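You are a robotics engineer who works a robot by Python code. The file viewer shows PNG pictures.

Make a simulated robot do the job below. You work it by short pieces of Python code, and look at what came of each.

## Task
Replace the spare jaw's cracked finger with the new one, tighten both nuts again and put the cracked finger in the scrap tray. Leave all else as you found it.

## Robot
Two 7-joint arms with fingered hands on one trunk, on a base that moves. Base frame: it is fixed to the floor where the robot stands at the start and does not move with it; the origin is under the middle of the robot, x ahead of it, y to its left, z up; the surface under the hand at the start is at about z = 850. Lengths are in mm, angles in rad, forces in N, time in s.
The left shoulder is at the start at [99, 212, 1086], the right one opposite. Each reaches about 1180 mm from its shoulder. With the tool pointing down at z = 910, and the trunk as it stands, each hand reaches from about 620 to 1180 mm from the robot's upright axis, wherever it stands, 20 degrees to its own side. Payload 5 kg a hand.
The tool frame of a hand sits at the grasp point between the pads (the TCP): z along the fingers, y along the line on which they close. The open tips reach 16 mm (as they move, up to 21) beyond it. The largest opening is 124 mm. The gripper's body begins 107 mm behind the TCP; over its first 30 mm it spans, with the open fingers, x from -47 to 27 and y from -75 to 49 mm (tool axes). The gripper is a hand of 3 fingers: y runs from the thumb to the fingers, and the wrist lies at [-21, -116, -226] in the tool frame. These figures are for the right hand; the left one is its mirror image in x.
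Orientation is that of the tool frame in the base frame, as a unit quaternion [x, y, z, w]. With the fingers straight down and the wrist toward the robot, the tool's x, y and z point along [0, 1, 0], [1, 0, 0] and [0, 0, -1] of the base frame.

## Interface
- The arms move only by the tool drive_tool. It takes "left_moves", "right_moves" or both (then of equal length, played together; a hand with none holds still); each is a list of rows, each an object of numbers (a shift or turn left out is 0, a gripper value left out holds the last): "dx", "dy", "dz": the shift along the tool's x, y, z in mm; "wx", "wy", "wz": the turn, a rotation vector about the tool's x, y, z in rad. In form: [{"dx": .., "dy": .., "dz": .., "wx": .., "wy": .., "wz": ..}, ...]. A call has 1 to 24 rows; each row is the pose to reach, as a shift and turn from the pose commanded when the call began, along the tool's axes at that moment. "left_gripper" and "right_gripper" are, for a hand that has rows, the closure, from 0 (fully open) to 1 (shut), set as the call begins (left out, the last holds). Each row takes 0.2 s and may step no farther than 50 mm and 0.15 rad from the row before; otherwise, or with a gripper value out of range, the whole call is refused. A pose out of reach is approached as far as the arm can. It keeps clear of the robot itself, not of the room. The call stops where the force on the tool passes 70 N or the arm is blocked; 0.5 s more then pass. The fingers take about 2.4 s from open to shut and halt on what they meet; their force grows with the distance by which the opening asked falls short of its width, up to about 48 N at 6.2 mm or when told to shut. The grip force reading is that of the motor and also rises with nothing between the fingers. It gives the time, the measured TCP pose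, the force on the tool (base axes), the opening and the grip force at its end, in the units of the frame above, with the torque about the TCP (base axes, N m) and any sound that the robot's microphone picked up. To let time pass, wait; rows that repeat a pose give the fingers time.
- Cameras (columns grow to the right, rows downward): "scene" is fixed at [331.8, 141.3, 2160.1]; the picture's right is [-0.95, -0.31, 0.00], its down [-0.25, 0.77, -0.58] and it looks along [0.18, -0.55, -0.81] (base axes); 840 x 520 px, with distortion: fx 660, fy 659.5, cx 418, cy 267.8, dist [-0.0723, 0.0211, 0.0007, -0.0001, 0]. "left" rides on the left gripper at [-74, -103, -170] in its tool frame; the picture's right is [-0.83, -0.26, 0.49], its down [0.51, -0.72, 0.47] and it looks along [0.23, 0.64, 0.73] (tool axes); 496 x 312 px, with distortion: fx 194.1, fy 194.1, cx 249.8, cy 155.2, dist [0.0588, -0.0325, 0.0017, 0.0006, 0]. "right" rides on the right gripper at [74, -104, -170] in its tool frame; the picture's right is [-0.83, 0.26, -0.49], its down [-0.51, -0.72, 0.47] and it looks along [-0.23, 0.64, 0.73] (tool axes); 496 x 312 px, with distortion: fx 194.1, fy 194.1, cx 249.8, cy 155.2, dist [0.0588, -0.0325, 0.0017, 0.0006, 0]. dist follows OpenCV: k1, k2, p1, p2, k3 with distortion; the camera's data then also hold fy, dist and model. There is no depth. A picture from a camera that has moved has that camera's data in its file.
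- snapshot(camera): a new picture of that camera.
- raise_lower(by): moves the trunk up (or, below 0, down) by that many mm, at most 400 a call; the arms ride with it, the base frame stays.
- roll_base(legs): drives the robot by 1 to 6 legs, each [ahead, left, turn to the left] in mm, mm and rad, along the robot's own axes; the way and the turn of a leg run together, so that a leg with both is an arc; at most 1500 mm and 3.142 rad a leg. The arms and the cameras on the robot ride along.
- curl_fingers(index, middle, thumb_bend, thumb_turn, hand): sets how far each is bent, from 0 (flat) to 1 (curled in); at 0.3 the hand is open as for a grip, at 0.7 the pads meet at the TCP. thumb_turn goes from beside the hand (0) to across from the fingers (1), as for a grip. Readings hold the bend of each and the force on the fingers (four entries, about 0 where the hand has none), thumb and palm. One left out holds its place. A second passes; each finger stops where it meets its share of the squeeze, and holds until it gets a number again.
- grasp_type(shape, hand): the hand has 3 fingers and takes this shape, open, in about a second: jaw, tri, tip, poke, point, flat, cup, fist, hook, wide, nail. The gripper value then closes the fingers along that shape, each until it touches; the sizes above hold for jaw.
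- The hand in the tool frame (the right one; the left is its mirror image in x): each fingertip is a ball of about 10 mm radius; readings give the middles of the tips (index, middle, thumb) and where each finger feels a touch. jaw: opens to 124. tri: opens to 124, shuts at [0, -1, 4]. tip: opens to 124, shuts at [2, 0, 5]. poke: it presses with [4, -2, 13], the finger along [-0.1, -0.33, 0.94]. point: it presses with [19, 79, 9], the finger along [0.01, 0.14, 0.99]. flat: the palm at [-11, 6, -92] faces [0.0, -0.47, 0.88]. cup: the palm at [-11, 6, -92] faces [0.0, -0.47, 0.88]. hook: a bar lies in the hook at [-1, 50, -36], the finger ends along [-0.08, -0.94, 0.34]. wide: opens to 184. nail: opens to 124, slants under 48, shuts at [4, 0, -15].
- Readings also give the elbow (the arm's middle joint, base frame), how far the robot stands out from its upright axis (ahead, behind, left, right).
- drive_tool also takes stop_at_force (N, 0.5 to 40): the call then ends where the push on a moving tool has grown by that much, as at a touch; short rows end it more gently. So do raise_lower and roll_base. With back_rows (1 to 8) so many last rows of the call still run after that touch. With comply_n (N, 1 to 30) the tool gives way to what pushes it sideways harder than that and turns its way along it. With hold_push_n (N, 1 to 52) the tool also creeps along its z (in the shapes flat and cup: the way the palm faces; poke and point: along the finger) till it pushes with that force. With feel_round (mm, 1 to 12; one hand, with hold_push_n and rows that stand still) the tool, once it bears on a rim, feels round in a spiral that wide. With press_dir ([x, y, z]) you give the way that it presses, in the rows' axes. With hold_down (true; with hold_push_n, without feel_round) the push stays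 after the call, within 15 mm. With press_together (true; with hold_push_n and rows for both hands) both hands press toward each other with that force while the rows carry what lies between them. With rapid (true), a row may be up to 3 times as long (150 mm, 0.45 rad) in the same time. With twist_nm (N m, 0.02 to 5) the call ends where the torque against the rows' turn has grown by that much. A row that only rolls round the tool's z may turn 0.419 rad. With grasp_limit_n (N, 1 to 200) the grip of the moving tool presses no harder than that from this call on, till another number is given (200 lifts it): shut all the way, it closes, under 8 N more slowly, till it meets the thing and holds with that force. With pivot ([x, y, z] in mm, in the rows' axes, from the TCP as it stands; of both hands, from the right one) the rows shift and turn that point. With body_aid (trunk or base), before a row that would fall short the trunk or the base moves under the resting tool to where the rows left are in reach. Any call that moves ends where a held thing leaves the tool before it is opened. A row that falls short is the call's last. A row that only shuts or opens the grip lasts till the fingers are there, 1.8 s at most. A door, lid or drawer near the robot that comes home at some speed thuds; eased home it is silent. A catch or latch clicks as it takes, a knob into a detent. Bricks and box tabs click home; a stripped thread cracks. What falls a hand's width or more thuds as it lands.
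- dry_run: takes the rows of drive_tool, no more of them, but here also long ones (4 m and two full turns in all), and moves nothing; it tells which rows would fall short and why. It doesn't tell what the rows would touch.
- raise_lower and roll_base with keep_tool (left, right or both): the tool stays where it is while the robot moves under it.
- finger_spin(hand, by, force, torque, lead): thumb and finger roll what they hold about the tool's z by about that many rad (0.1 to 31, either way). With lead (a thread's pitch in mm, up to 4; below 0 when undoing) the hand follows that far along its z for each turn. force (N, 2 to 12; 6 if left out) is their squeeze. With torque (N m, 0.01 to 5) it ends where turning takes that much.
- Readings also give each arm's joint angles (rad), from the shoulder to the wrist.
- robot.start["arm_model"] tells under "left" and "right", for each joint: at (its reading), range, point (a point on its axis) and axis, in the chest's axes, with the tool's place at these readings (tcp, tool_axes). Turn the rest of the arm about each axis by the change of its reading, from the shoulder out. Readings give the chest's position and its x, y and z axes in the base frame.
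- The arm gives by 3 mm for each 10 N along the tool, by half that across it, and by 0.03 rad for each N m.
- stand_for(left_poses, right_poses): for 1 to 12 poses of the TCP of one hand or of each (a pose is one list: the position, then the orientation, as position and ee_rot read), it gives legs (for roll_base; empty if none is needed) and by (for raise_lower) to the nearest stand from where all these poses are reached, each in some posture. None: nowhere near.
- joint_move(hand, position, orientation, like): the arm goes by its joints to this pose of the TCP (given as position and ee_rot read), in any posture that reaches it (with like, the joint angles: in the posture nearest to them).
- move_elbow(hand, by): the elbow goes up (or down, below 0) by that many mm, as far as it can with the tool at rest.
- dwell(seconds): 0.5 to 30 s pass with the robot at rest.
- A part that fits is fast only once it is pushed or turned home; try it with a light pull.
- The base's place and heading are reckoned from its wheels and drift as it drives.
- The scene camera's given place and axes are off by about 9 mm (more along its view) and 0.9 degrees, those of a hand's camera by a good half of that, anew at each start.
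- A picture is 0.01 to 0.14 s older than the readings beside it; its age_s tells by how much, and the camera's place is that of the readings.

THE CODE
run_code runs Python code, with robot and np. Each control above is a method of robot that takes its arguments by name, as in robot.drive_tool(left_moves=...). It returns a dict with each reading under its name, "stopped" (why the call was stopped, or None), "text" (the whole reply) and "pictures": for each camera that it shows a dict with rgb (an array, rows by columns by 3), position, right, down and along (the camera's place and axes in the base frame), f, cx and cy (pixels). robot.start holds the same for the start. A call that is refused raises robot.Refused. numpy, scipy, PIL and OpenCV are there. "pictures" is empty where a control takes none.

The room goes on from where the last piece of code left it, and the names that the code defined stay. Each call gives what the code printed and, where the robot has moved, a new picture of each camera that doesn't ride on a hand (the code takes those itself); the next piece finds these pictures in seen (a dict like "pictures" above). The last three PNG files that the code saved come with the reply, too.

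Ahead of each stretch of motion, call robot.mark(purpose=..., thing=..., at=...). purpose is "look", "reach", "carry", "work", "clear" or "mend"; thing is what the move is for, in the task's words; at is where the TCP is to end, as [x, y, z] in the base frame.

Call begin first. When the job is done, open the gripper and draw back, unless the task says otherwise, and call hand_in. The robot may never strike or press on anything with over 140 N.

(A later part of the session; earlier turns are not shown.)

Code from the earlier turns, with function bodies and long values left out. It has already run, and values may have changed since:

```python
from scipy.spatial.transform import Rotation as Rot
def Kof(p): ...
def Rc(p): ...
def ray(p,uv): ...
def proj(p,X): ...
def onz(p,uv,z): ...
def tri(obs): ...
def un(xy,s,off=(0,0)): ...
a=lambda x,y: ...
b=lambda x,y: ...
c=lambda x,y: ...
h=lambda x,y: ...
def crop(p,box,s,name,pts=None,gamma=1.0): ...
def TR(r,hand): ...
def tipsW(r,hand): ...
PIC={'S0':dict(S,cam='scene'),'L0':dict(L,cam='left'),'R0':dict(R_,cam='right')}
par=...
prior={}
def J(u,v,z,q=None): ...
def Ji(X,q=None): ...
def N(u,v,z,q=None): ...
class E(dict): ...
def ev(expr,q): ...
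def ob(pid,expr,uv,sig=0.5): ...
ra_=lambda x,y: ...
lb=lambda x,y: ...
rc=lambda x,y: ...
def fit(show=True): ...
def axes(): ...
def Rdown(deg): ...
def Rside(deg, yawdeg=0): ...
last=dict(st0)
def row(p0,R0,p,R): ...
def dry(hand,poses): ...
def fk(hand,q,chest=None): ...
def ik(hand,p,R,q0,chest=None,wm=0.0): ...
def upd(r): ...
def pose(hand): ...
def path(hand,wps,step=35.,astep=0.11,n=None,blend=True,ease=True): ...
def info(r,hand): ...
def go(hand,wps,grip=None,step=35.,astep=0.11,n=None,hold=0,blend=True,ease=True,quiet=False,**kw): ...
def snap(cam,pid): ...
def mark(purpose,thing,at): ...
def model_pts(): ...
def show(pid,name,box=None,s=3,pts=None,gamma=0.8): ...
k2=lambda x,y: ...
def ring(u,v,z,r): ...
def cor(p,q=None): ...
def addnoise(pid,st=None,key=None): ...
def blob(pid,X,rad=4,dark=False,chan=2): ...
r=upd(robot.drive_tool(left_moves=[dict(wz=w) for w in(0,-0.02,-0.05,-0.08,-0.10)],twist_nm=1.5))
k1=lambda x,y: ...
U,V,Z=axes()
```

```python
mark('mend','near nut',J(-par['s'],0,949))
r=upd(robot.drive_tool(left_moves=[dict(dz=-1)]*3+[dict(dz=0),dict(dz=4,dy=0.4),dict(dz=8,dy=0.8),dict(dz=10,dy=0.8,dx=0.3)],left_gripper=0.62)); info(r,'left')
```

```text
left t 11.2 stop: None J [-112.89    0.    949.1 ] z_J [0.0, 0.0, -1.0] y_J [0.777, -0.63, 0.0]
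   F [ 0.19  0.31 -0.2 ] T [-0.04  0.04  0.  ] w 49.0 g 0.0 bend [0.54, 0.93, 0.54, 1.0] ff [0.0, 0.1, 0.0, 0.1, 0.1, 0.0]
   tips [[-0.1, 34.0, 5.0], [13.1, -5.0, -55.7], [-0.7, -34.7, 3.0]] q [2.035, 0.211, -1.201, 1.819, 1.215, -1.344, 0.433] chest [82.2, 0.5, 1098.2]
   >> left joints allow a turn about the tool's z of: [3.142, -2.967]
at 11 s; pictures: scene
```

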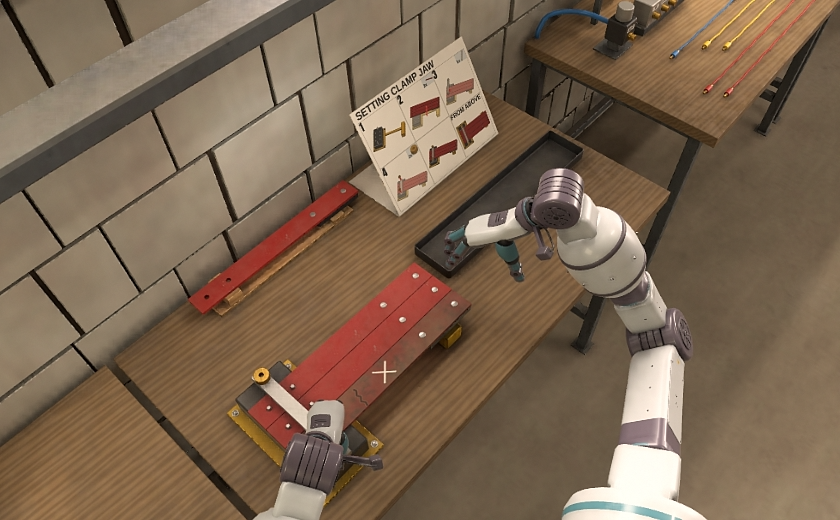

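```python
mark('work','near nut',J(-par['s'],0,949))
r=upd(robot.drive_tool(left_moves=[dict(dz=0.5)],left_gripper=1.0,grasp_limit_n=30)); info(r,'left')
snap('left','L4'); snap('right','R4')
show('L4','a.png',(190,110,360,280),7,pts=np.r_[model_pts()[1],tipsW(last,'left')]); show('R4','b.png',(0,0,130,80),10,pts=tipsW(last,'left'),gamma=.6)
```

```text
left t 12.7 stop: None J [-111.71    0.54  947.7 ] z_J [0.001, -0.002, -1.0] y_J [0.777, -0.63, 0.002]
   F [-0.22  1.44 -0.4 ] T [-0.03 -0.01  0.02] w 30.7 g 30.0 bend [0.62, 0.95, 0.6, 1.0] ff [17.7, 0.1, 0.0, 0.0, 18.6, 0.1]
   tips [[-1.2, 20.9, 4.4], [12.5, -4.6, -59.7], [0.2, -23.2, 3.2]] q [2.033, 0.211, -1.201, 1.819, 1.213, -1.344, 0.433] chest [82.3, 0.5, 1098.2]
   >> left_touch: [[-1.4, 15.4, 4.1], -, [-0.6, -17.5, 3.1]]
   >> left joints allow a turn about the tool's z of: [3.142, -2.967]
at 13 s; pictures: scene, a.png, b.png
```

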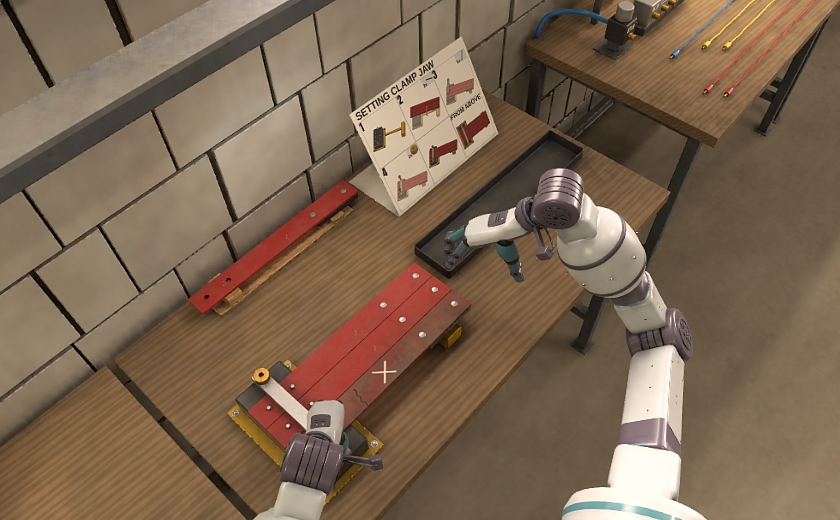

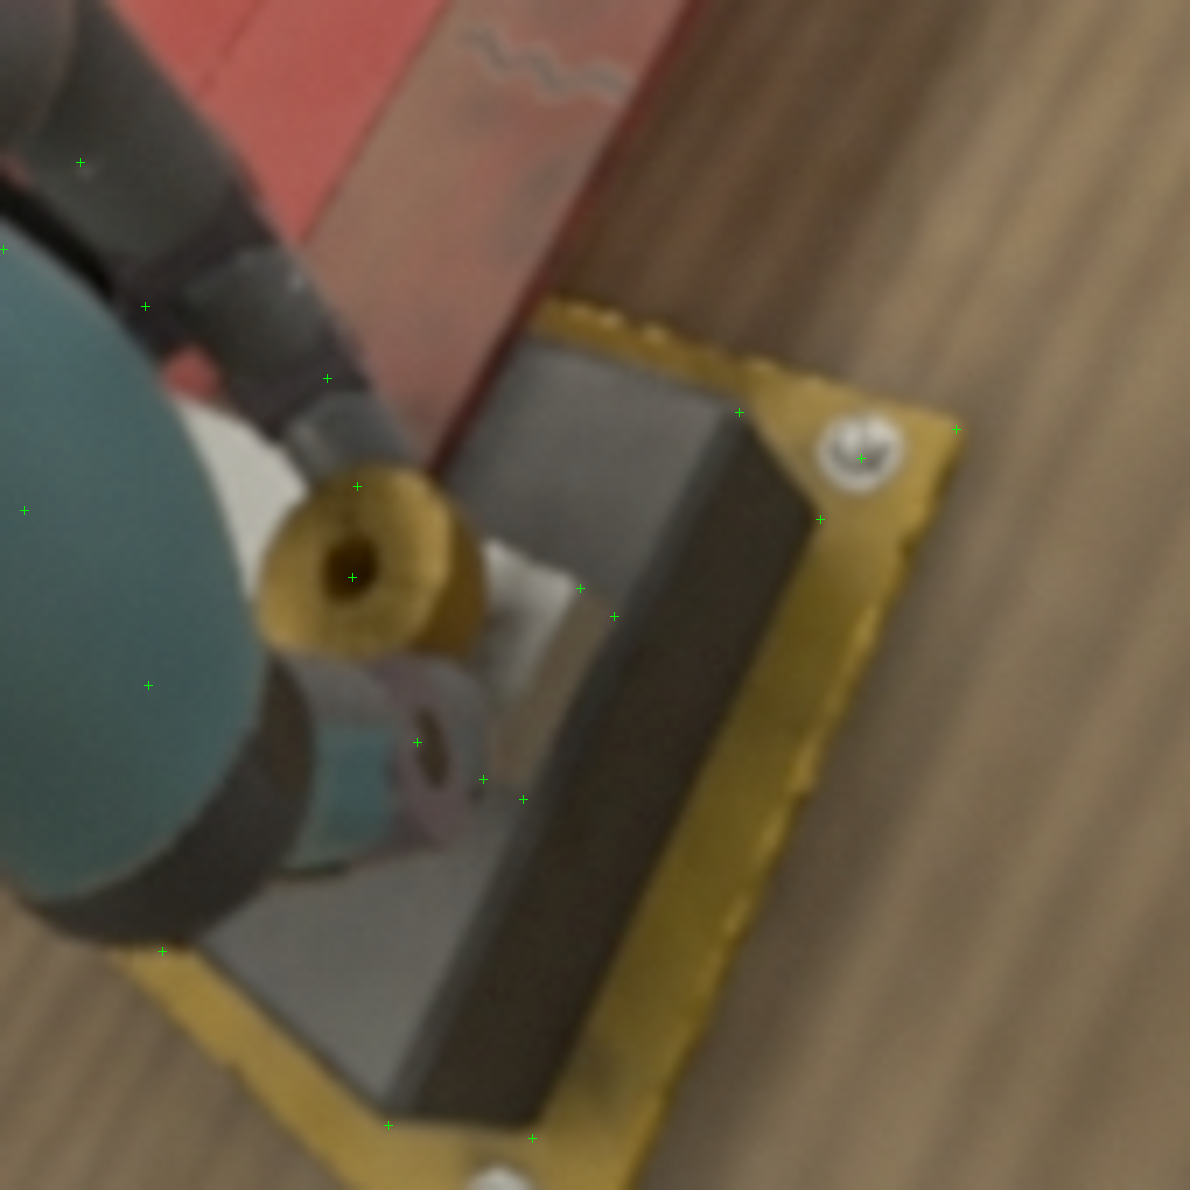

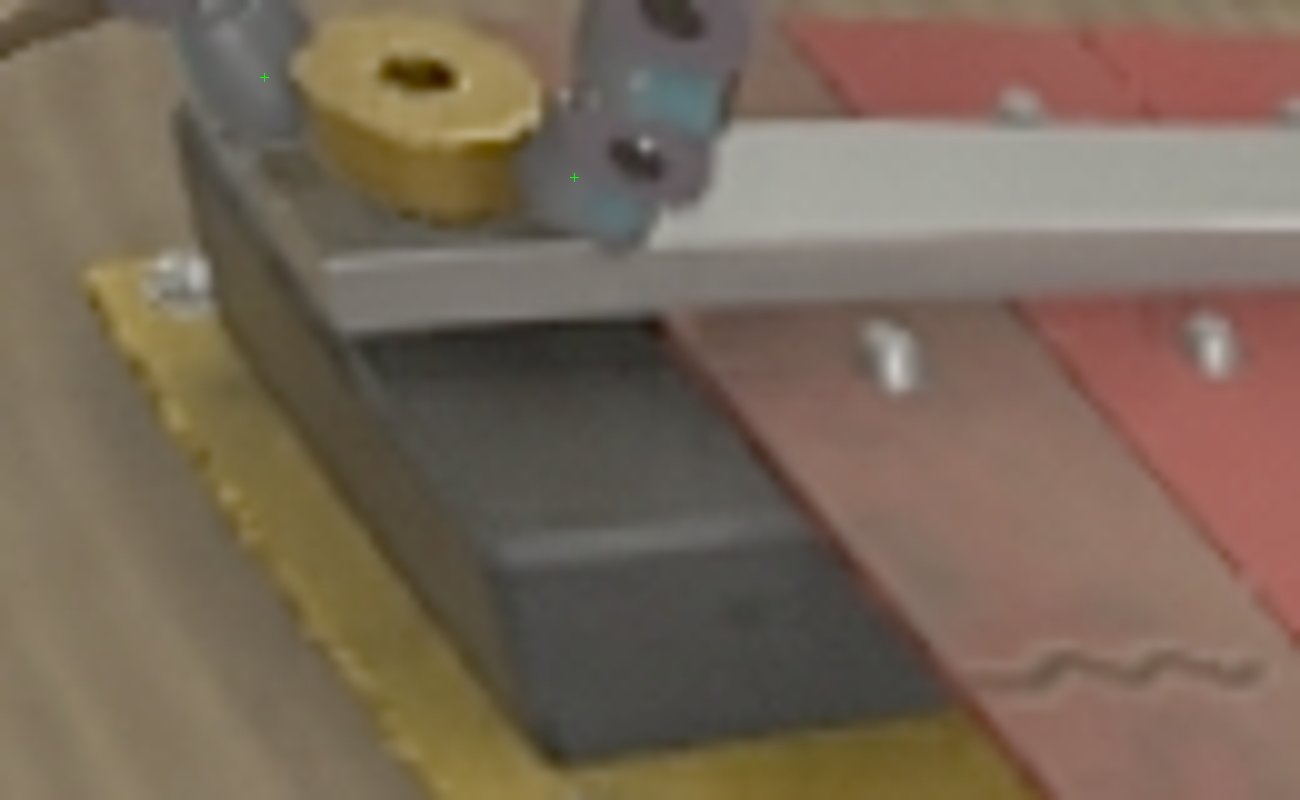

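```python
r=upd(robot.drive_tool(left_moves=[dict(wz=w) for w in(-0.04,-0.09,-0.14,-0.18)],twist_nm=1.2)); info(r,'left')
```

```text
left t 14.0 stop: None J [-111.8    0.5  948.9] z_J [0.004, -0.004, -1.0] y_J [0.875, -0.483, 0.006]
   F [0.97 1.98 0.1 ] T [ 0.01 -0.03  0.  ] w 27.3 g 29.9 bend [0.62, 1.0, 0.6, 1.0] ff [25.6, 0.0, 0.0, 0.0, 26.0, 0.1]
   tips [[-3.5, 21.4, 4.7], [13.3, -3.3, -71.2], [0.9, -23.5, 2.9]] q [2.042, 0.204, -1.216, 1.854, 1.112, -1.4, 0.641] chest [82.5, -0.0, 1097.8]
   >> left_touch: [[-2.3, 14.9, 5.3], -, [-1.0, -15.8, 3.4]]
   >> left joints allow a turn about the tool's z of: [3.316, -2.793]
at 14 s; pictures: scene
```

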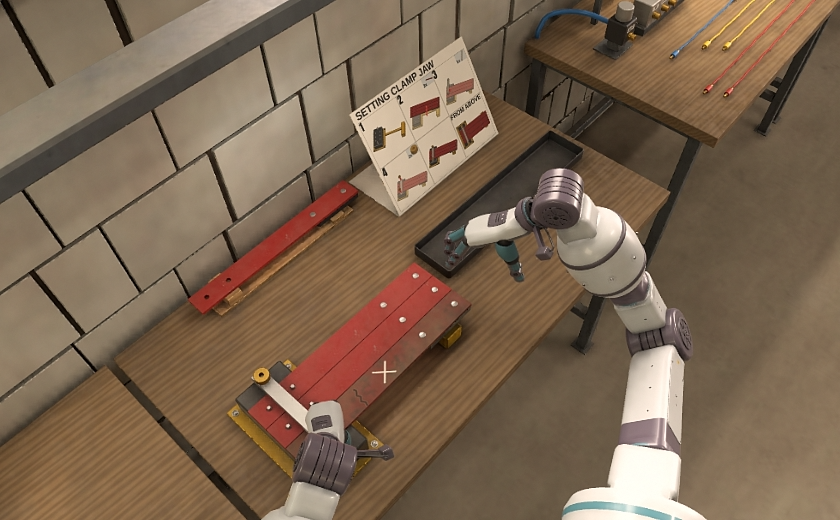

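```python
r=upd(robot.finger_spin(hand='left',by=-12.6,lead=-1.5,force=6)); info(r,'left')
snap('left','L5'); snap('right','R5')
show('L5','a.png',(190,110,360,280),7,pts=np.r_[model_pts()[1],tipsW(last,'left')]); show('R5','b.png',(0,0,130,80),10,pts=tipsW(last,'left'),gamma=.6)
```

```text
left t 91.9 stop: None J [-110.92    1.23  957.  ] z_J [-0.005, 0.011, -1.0] y_J [0.89, -0.455, -0.01]
   F [ 0.26 -0.32 -1.1 ] T [-0.    0.03  0.01] w 92.2 g 0.0 bend [0.41, 0.93, 0.41, 0.99] ff [0.0, 0.1, 0.1, 0.0, 0.0, 0.0]
   tips [[0.4, 53.4, 5.4], [13.0, -4.0, -57.0], [0.4, -56.8, 4.3]] q [2.405, 0.248, -1.576, 1.843, 1.325, -1.093, 0.805] chest [82.9, 0.2, 1097.5]
   >> left_mean force: [-0.04, 0.09, -0.14]
   >> right_mean force: [-0.03, 0.02, 0.07]
   >> fingers rolled: -12.601
   >> strokes: 6
at 92 s; pictures: scene, a.png, b.png
```

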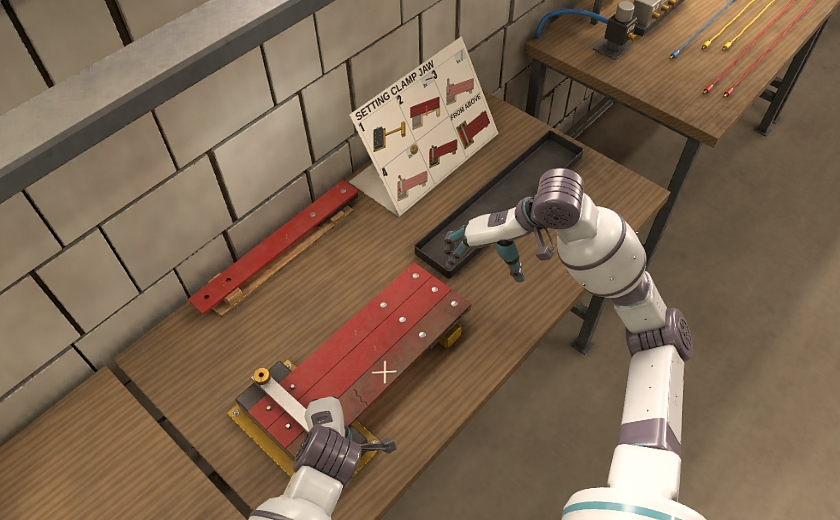

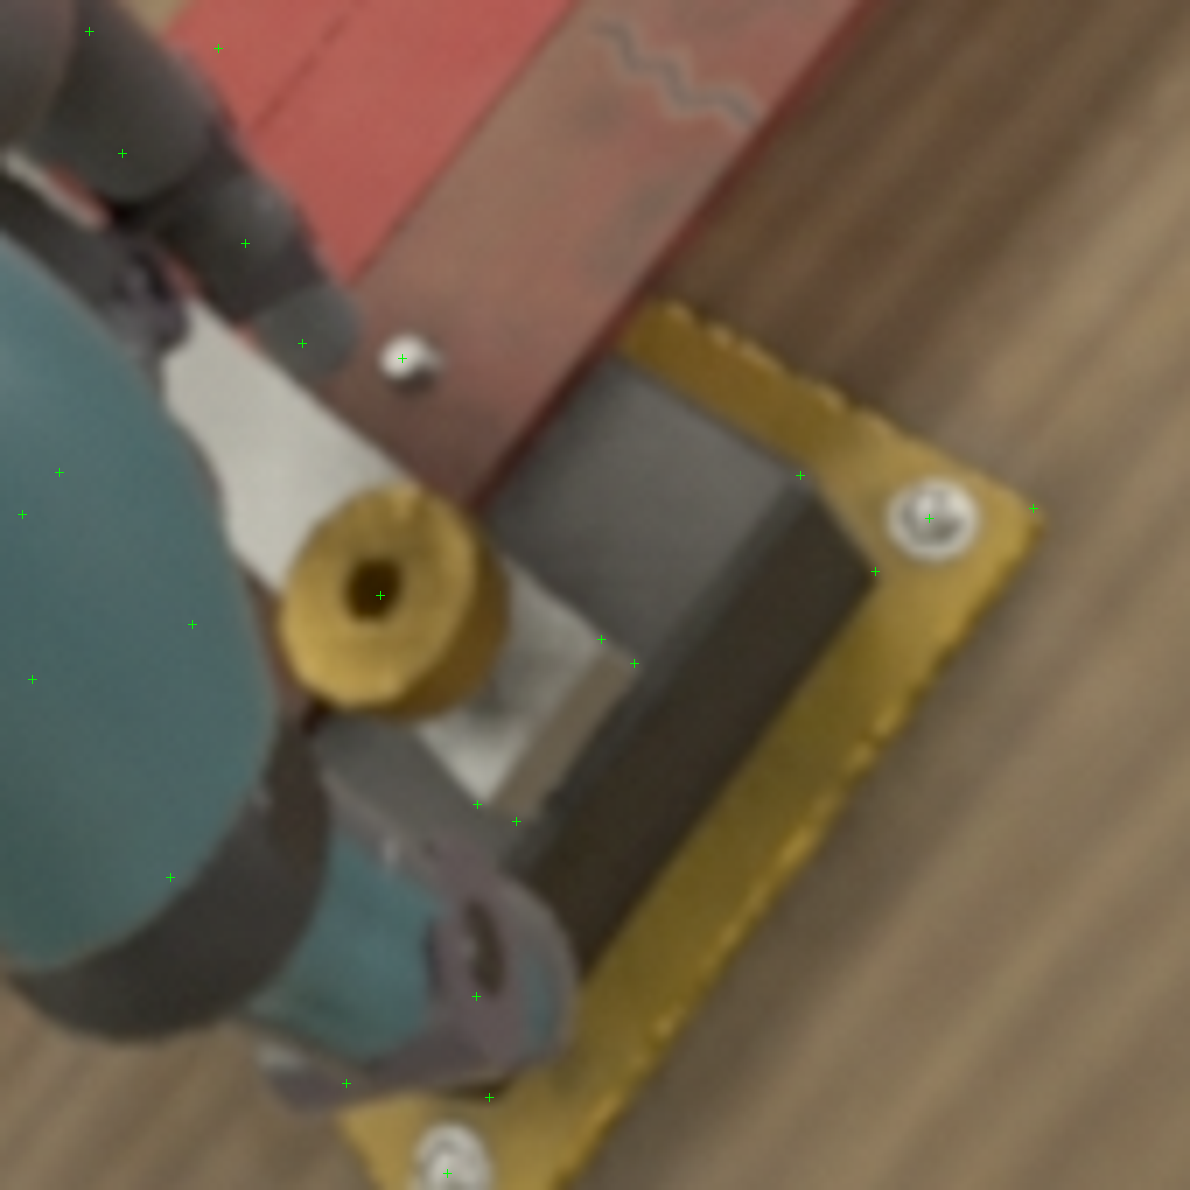

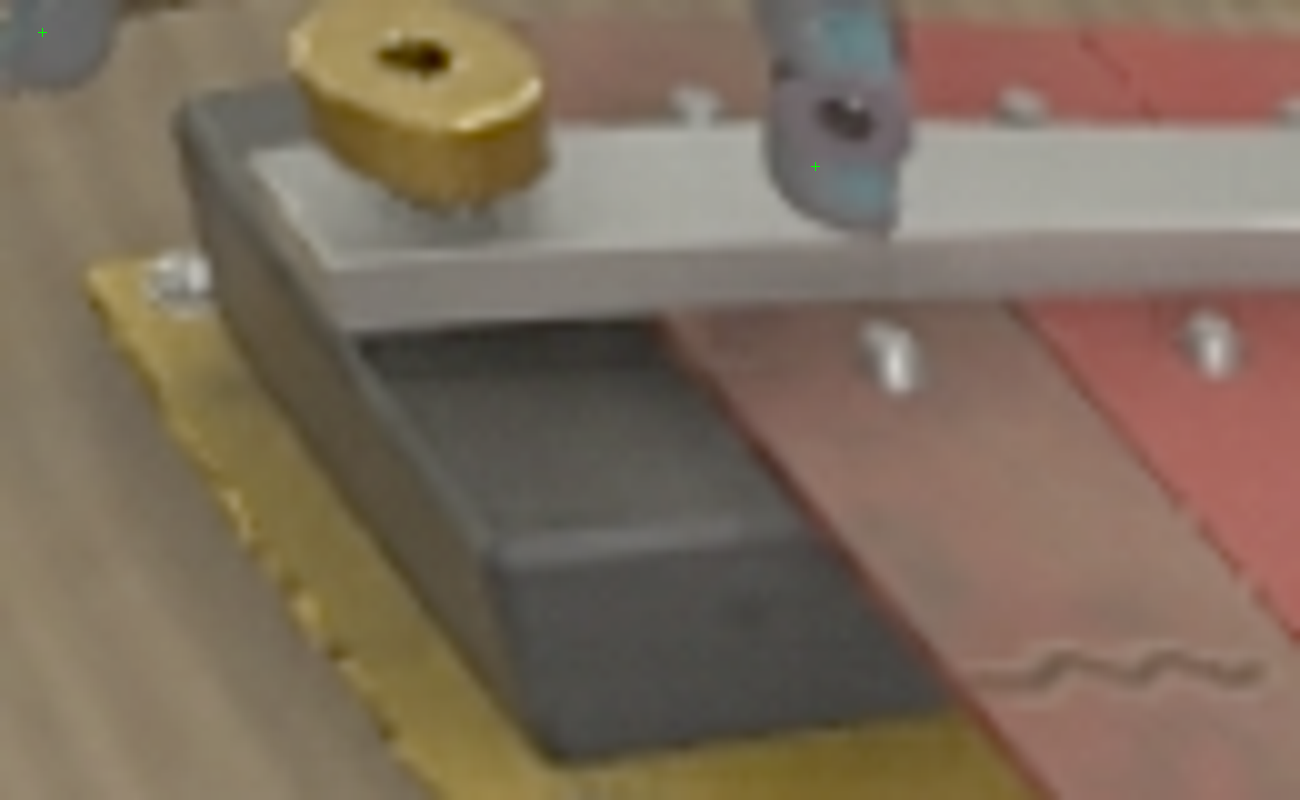

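```python
def dry(hand,poses):
    p0,R0=pose(hand); r=robot.dry_run(**{hand+'_moves':[row(p0,R0,p,R) for p,R in poses]}); return r['text'].split('\n')[0]
for u in(-112,112):
    for lo,hi in((-150,30),(-135,45),(-120,60),(-100,80),(-80,100)):
        ps=[(J(u,0,955),Rdown(d)) for d in[-27,(lo-27)/2,lo,lo+60,lo+120,hi,lo+120,lo+60,lo]]
        print(u,lo,hi,dry('left',ps))
q=np.array(last['left_joint angles'])
for u in(-112,112):
  for d in(-150,-120,-90,-60,-30,0,30,60,90):
    q_,e=ik('left',J(u,0,955),Rdown(d),q,wm=3); print(u,d,q_,round(e,1),Ji(fk('left',q_)[2][3]))
def nutz(pid,u,guess):
    c0,_=blob(pid,J(u,0,guess),2.5,dark=True,chan=0); o,d=ray(cor(PIC[pid]),c0); P=J(u,0,0); t=-((o-P)[:2]@d[:2])/(d[:2]@d[:2]); return Ji(o+t*d)
print(nutz('R0',-par['s'],952),nutz('R4',-par['s'],952),nutz('R5',-par['s'],955))
```

```text
-112 -150 30 every row is in reach
-112 -135 45 every row is in reach
-112 -120 60 every row is in reach
-112 -100 80 every row is in reach
-112 -80 100 every row is in reach
112 -150 30 left hand would fall short: row 2, 3, 4, 8, 9 (row 2: joint 2 at its end (1 is at the shoulder); short by 1.0 mm and 0.087 rad; no clear posture reaches the last pose from here; it does with the base 141.0 mm ahead and -141.0 to the left; with body_aid the robot looks for a place from which the rows are in reach)
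112 -135 45 left hand would fall short: row 3, 4, 9 (row 3: joint 2 at its end (1 is at the shoulder); short by 1.0 mm and 0.89 rad; no clear posture reaches the last pose from here; it does with the base 200.0 mm ahead and 0.0 to the left; with body_aid the robot looks for a place from which the rows are in reach)
112 -120 60 left hand would fall short: row 3, 4, 9 (row 3: joint 2 at its end (1 is at the shoulder); short by 1.0 mm and 0.646 rad; no clear posture reaches the last pose from here; it does with the base 200.0 mm ahead and 0.0 to the left; with body_aid the robot looks for a place from which the rows are in reach)
112 -100 80 left hand would fall short: row 3, 4, 6, 7, 9 (row 3: joint 2 at its end (1 is at the shoulder); short by 2.0 mm and 0.279 rad; no clear posture reaches the last pose from here; it does with the base 200.0 mm ahead and 0.0 to the left; it does with the tool turned by [-0.297, -0.436, 0.0] rad about the base axes; with body_aid the robot looks for a place from which the rows are in reach)
112 -80 100 left hand would fall short: row 6, 7 (row 6: joint 2 at its end (1 is at the shoulder); short by 1.0 mm and 0.663 rad; another posture of the arm reaches the last pose; with body_aid the robot looks for a place from which the rows are in reach)
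-112 -150 [ 2.35 -0.07 -1.58  1.13  2.35 -1.77 -1.76] 0.0 [-340.14  323.82 1156.58]
-112 -120 [ 2.22  0.06 -1.38  1.31  2.15 -1.54 -1.22] 0.0 [-356.45  384.48 1099.6 ]
-112 -90 [ 2.14  0.16 -1.28  1.52  1.88 -1.32 -0.65] 0.0 [-379.94  430.91 1064.62]
-112 -60 [ 2.14  0.23 -1.29  1.71  1.55 -1.19 -0.01] 0.0 [-398.08  460.22 1064.12]
-112 -30 [ 2.2   0.24 -1.36  1.84  1.23 -1.26  0.68] 0.0 [-399.31  462.85 1091.65]
-112 0 [ 2.35  0.18 -1.51  1.88  1.11 -1.43  1.32] 0.0 [-387.54  434.01 1158.09]
-112 30 [ 2.52  0.05 -1.66  1.81  1.24 -1.6   1.85] 0.0 [-376.73  372.65 1234.01]
-112 60 [ 2.65 -0.09 -1.79  1.65  1.52 -1.73  2.28] 0.0 [-372.15  300.45 1282.53]
-112 90 [ 2.71 -0.22 -1.9   1.45  1.84 -1.82  2.64] 0.1 [-370.14  238.81 1301.08]
112 -150 [ 2.33 -0.4  -1.57  0.33  2.16 -1.89 -2.2 ] 92.0 [-320.56  168.84 1141.04]
112 -120 [ 2.32 -0.4  -1.56  0.25  2.26 -1.71 -1.78] 56.8 [-320.03  169.09 1136.34]
112 -90 [ 2.31 -0.4  -1.51  0.22  2.21 -1.51 -1.36] 11.8 [-319.83  169.24 1134.47]
112 -60 [ 2.25 -0.15 -1.38  0.78  1.81 -1.18 -0.59] 0.0 [-327.23  289.9  1112.97]
112 -30 [ 2.24 -0.07 -1.41  1.05  1.41 -1.09  0.19] 0.0 [-336.39  327.26 1111.87]
112 0 [ 2.28 -0.1  -1.47  1.13  1.12 -1.25  0.86] 0.0 [-333.39  312.49 1126.23]
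112 30 [ 2.35 -0.21 -1.57  1.03  1.09 -1.47  1.36] 0.0 [-326.17  258.3  1155.19]
112 60 [ 2.39 -0.4  -1.66  0.74  1.17 -1.69  1.7 ] 0.1 [-323.71  169.37 1163.62]
112 90 [ 2.35 -0.4  -1.57  0.71  1.16 -1.92  2.13] 45.1 [-321.44  168.44 1147.95]
[-112.07    0.05  952.76] [-111.96    0.02  953.07] [-111.35   -0.16  956.11]
at 92 s; pictures: scene
```

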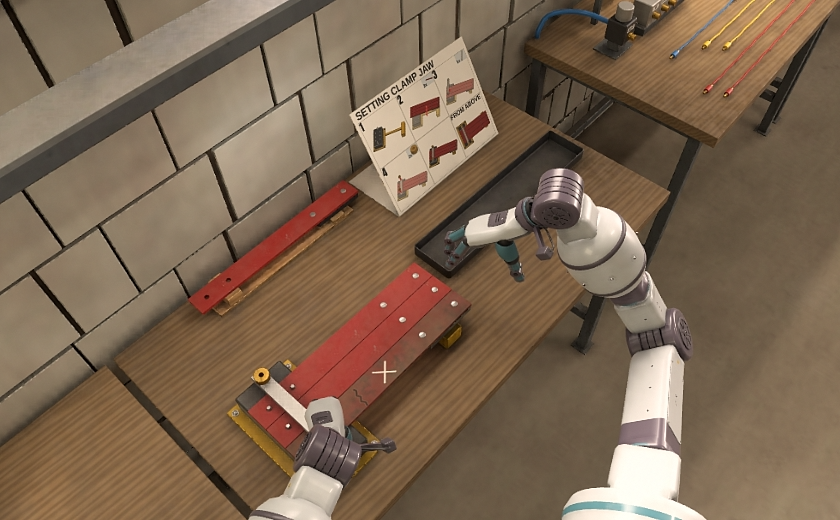

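```python
def rollrows(base,ang,mx=0.36):
    n=int(np.ceil(abs(ang)/mx))+1; w_=np.ones(n); w_[0]=0.5; w_[-1]=0.5; x=np.cumsum(w_)/w_.sum()
    R0=Rot.from_rotvec([base.get(k,0) for k in('wx','wy','wz')]); out=[]
    for t in x:
        w=(R0*Rot.from_rotvec([0,0,ang*t])).as_rotvec(); out.append(dict(base,wx=float(w[0]),wy=float(w[1]),wz=float(w[2])))
    return out
def yawof(hand):
    y=pose(hand)[1][:,1]; return np.degrees(np.arctan2(y@V,y@U))
def brief(r,hand):
    p,R=pose(hand);F=np.array(last[hand+'_ft_force']);Tq=np.array(last[hand+'_wrist_torque'])
    tl=[l for l in r['text'].split('\n') if l.startswith(hand+'_touch') or 'sound' in l or 'heard' in l or 'short' in l]
    print('t',last['t'],r.get('stopped'),'J',Ji(p),'yaw %.0f'%yawof(hand),'F',np.array([F@U,F@V,F[2]]),'Tz',Tq[2],'w',last[hand+'_width'],'ff',last[hand+'_finger forces'][0],last[hand+'_finger forces'][4],*tl)
p0,R0=pose('left'); y0=yawof('left')
base=row(p0,R0,J(-par['s'],0,951.5),Rdown(y0))
rows=[base]+rollrows(base,np.radians(y0+133))
r=upd(robot.drive_tool(left_moves=rows,left_gripper=0.63)); brief(r,'left')
r=upd(robot.drive_tool(left_moves=[dict(dz=0)],left_gripper=1.0,grasp_limit_n=12)); brief(r,'left')
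base=dict(dz=-1.8)
r=upd(robot.drive_tool(left_moves=[base]+rollrows(base,-3.1))); brief(r,'left')
snap('right','R6'); print(nutz('R6',-par['s'],957)); show('R6','b.png',(0,0,130,80),10,gamma=.6)
```

```text
t 94.0 None J [-111.64   -1.29  951.8 ] yaw -133 F [-1.11  0.26  0.2 ] Tz -0.01 w 44.5 ff 0.0 0.1
t 95.7 None J [-111.59   -1.16  951.5 ] yaw -133 F [-0.45  0.02 -0.2 ] Tz 0.04 w 27.0 ff 10.7 11.0 left_touch: [[-1.5, 14.3, 4.9], -, [0.7, -16.7, 3.4]]
t 98.5 None J [-112.21    1.41  953.3 ] yaw 45 F [-2.17  4.29  0.5 ] Tz -0.03 w 25.4 ff 11.0 9.8 left_touch: [[-0.2, 16.5, 4.4], -, [0.8, -14.4, 2.9]]
[-110.65   -0.37  955.73]
at 99 s; pictures: scene, b.png
```

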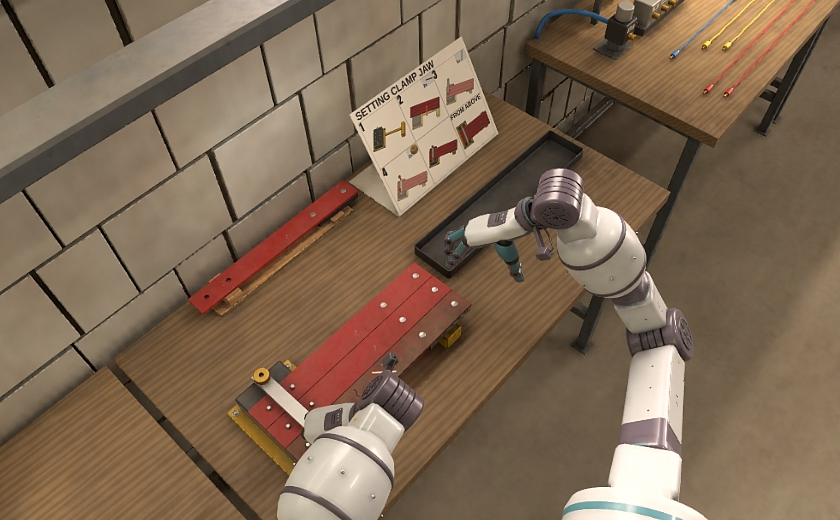

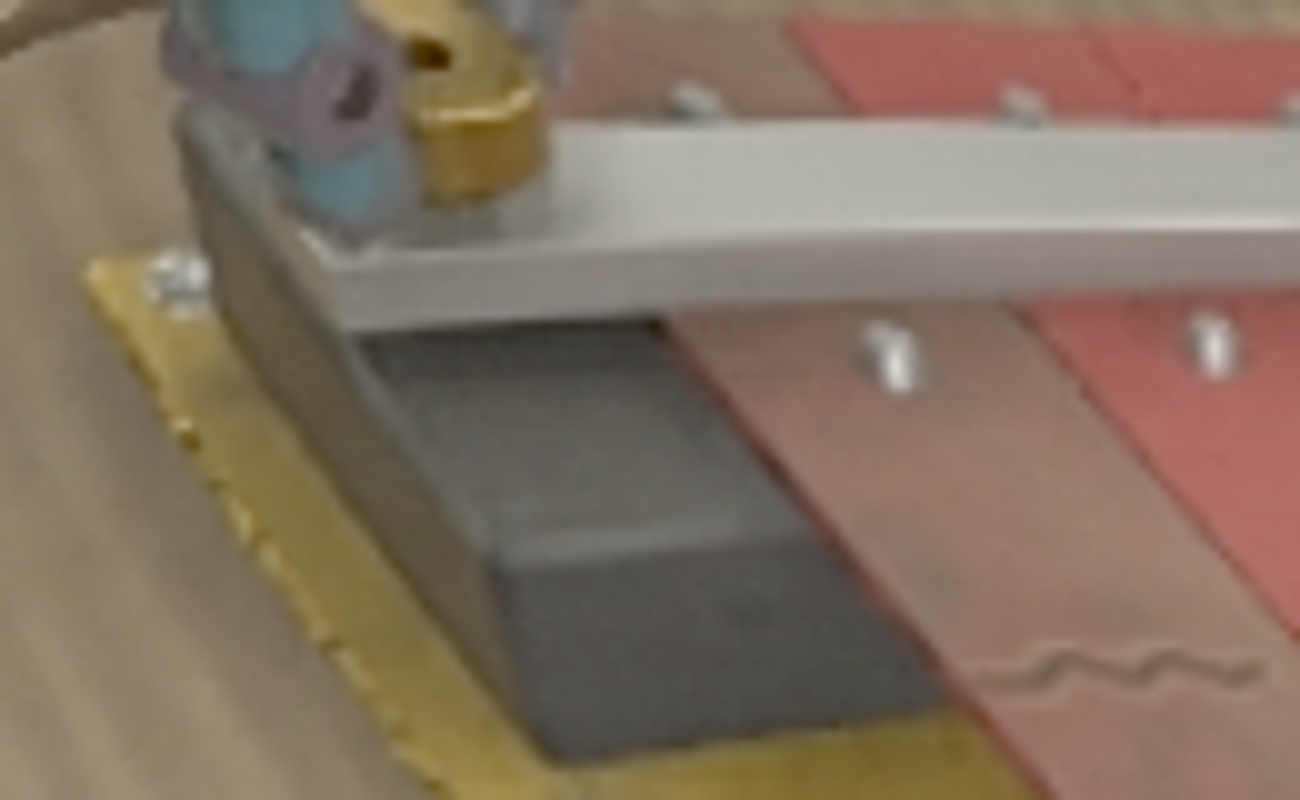

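```python
def rel(hand,du=0,dv=0,dz=0):
    R=pose(hand)[1]; d=R.T@(du*U+dv*V+dz*Z); return dict(dx=float(d[0]),dy=float(d[1]),dz=float(d[2]))
r=upd(robot.drive_tool(left_moves=[rel('left',-0.3,0.9,2.0)])); brief(r,'left')
snap('right','R6'); show('R6','b.png',(0,0,130,80),10,gamma=.6)
```

```text
t 99.1 None J [-112.38    1.78  953.7 ] yaw 45 F [-2.97  3.15 -2.  ] Tz -0.05 w 24.8 ff 10.5 10.5 left_touch: [[-0.8, 16.7, 5.4], -, [0.0, -14.7, 3.1]]
at 99 s; pictures: scene, b.png
```

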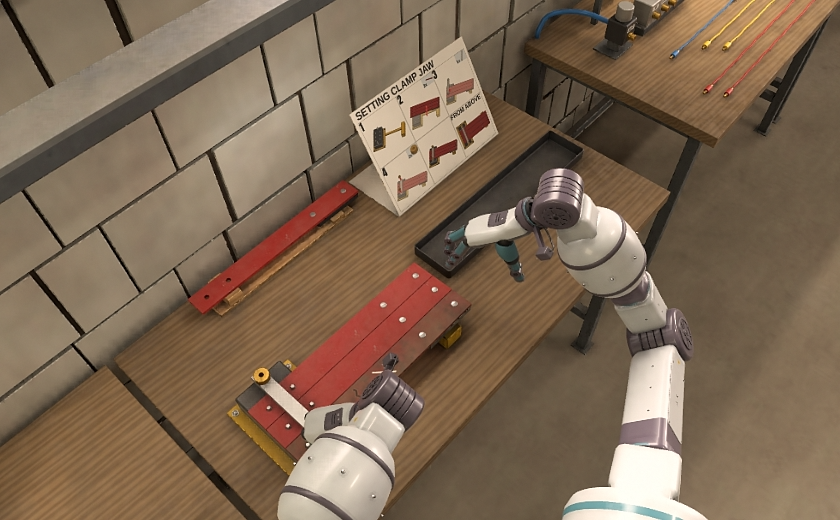

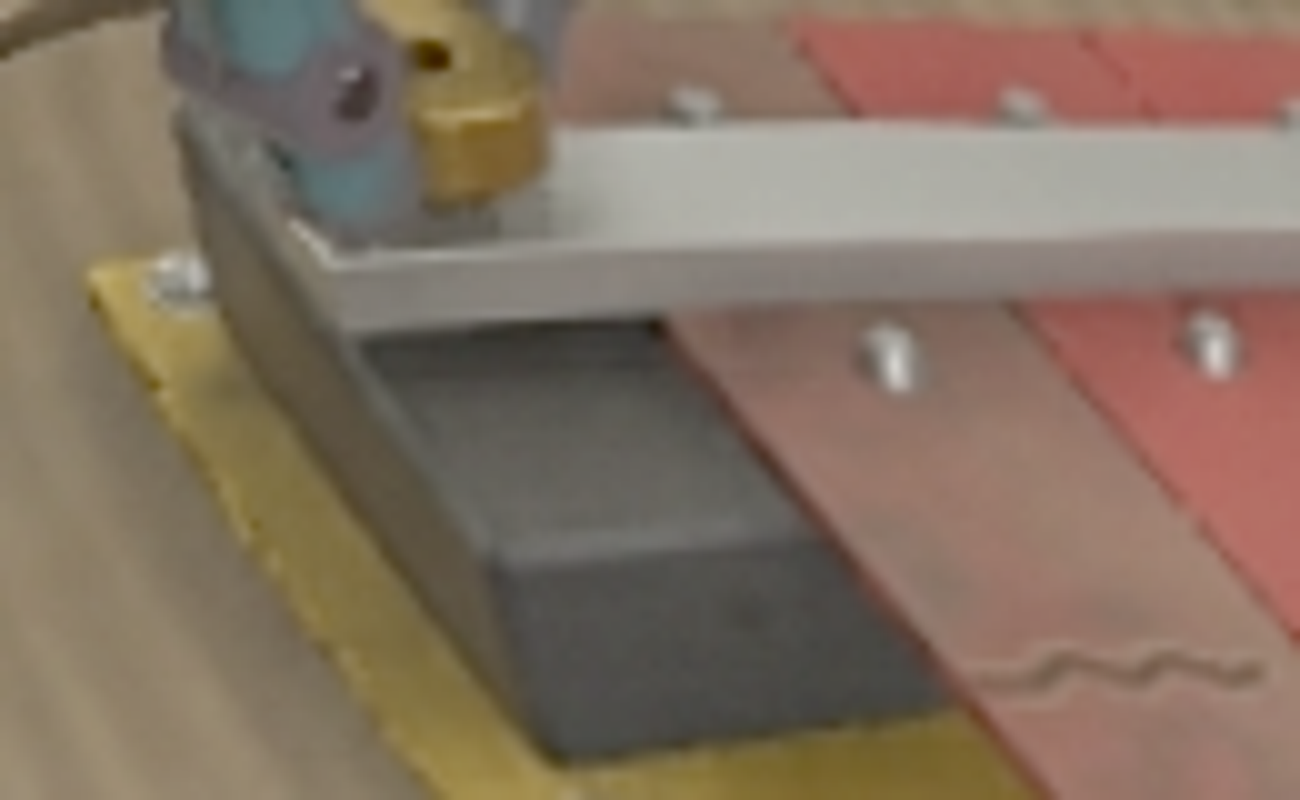

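```python
def Fz(hand): return last[hand+'_ft_force'][2]
def unstroke(hand,ang,back,shift=(0,0),pull=3.5):
    lead=1.5*ang/(2*np.pi)
    base=rel(hand,shift[0],shift[1],-back)
    r=upd(robot.drive_tool(**{hand+'_moves':[dict(dz=0),base]+rollrows(base,ang),hand+'_gripper':0.63}))
    rows=[dict(dz=0),dict(dz=-lead/2)]+rollrows(dict(dz=-lead/2),-ang)
    r=upd(robot.drive_tool(**{hand+'_moves':[dict(dz=0)],hand+'_gripper':1.0},grasp_limit_n=12)); brief(r,hand)
    rows=rows[1:]; rows+=[dict(rows[-1],dz=-lead-pull)]
    r=upd(robot.drive_tool(**{hand+'_moves':rows})); brief(r,hand)
    return r
r=unstroke('left',3.1,2.7,(0.2,0.6))
snap('right','R6'); show('R6','b.png',(0,0,130,80),10,gamma=.6)
```

```text
t 105.9 None J [-111.54    0.18  952.7 ] yaw -133 F [ 0.32 -0.95  0.  ] Tz 0.01 w 27.4 ff 11.0 11.2 left_touch: [[-0.2, 16.2, 5.3], -, [-0.9, -14.9, 2.2]]
t 108.8 None J [-111.84    1.8   954.  ] yaw 45 F [-1.9   1.77 -4.6 ] Tz -0.02 w 25.9 ff 10.2 11.3 left_touch: [[-1.1, 15.5, 5.4], -, [-0.1, -16.0, 3.0]]
at 109 s; pictures: scene, b.png
```

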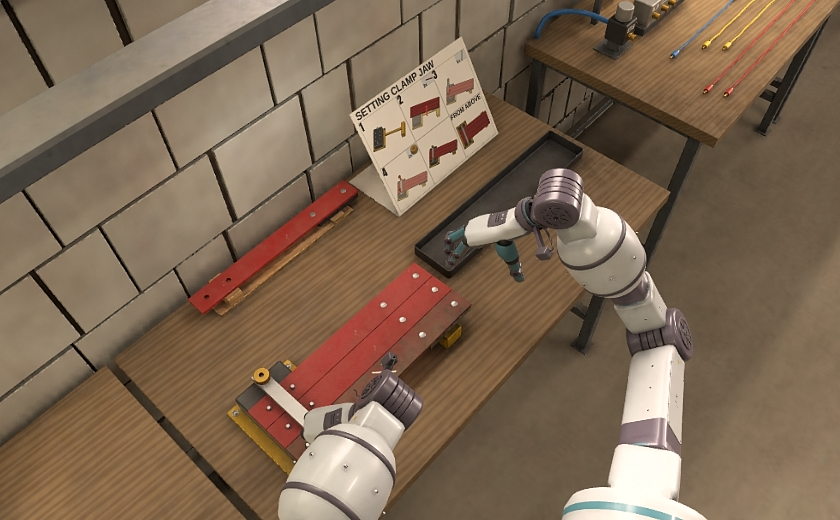

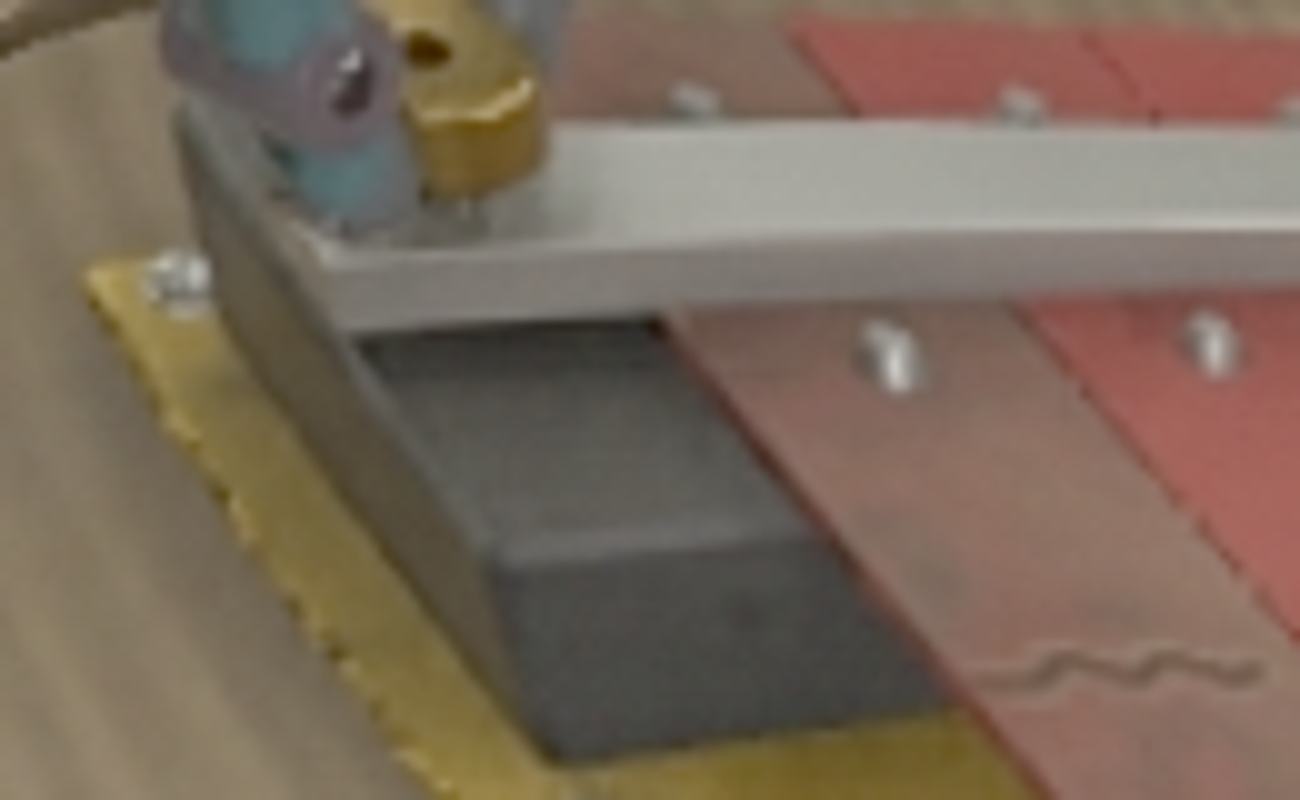

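```python
turnsN=3.04
for i in range(8):
    r=unstroke('left',3.1,3.5,(-0.2,0.2) if i==0 else (0,0)); turnsN+=3.1/6.283
    print('turns',round(turnsN,2))
    if r['stopped'] or Fz('left')>-2.6: break
snap('right','R6'); show('R6','b.png',(0,0,130,80),10,gamma=.6)
snap('left','L6'); show('L6','a.png',(190,110,360,280),7)
```

```text
t 114.7 None J [-111.35   -0.72  953.3 ] yaw -133 F [-0.92 -0.64 -1.2 ] Tz -0.03 w 25.0 ff 7.6 6.4 left_touch: [[-1.3, 15.9, 5.0], -, [-0.7, -17.0, 4.5]]
t 117.8 None J [-111.77    1.4   955.2 ] yaw 45 F [-1.75  2.39 -7.  ] Tz -0.02 w 23.0 ff 12.1 10.9 left_touch: [[-1.2, 14.6, 6.2], -, [-0.8, -16.1, 3.7]]
turns 3.53
t 124.4 None J [-111.32    0.17  955.4 ] yaw -133 F [-0.2  -0.53  0.3 ] Tz -0.05 w 27.9 ff 10.4 9.5 left_touch: [[0.1, 15.4, 5.2], -, [-0.6, -16.2, 3.4]]
t 127.3 None J [-112.84    1.35  956.2 ] yaw 45 F [-2.75  1.93 -5.8 ] Tz -0.04 w 27.7 ff 9.3 10.5 left_touch: [[0.5, 15.0, 5.3], -, [-2.0, -16.5, 2.7]]
turns 4.03
t 133.6 None J [-112.99   -0.26  954.6 ] yaw -133 F [-1.98 -1.45  0.  ] Tz -0.03 w 27.8 ff 9.3 7.4 left_touch: [[0.4, 15.3, 5.1], -, [-1.6, -18.0, 3.4]]
t 136.7 None J [-111.32    1.38  956.4 ] yaw 45 F [ 0.35  3.57 -6.3 ] Tz -0.04 w 26.2 ff 11.4 10.2 left_touch: [[-0.5, 15.6, 4.9], -, [-1.1, -16.6, 3.3]]
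turns 4.52
t 143.3 None J [-112.95   -0.35  955.1 ] yaw -133 F [-0.11 -0.49 -1.4 ] Tz -0.01 w 27.4 ff 11.1 9.4 left_touch: [[-1.1, 14.7, 4.6], -, [-2.0, -16.7, 3.1]]
t 146.3 None J [-112.54   -0.28  959.  ] yaw 45 F [-0.31 -0.03 -0.5 ] Tz -0.01 w 27.0 ff 10.5 10.3 left_touch: [[-1.3, 14.9, 5.2], -, [-1.1, -16.9, 3.7]]
turns 5.01
at 146 s; pictures: scene, b.png, a.png
```

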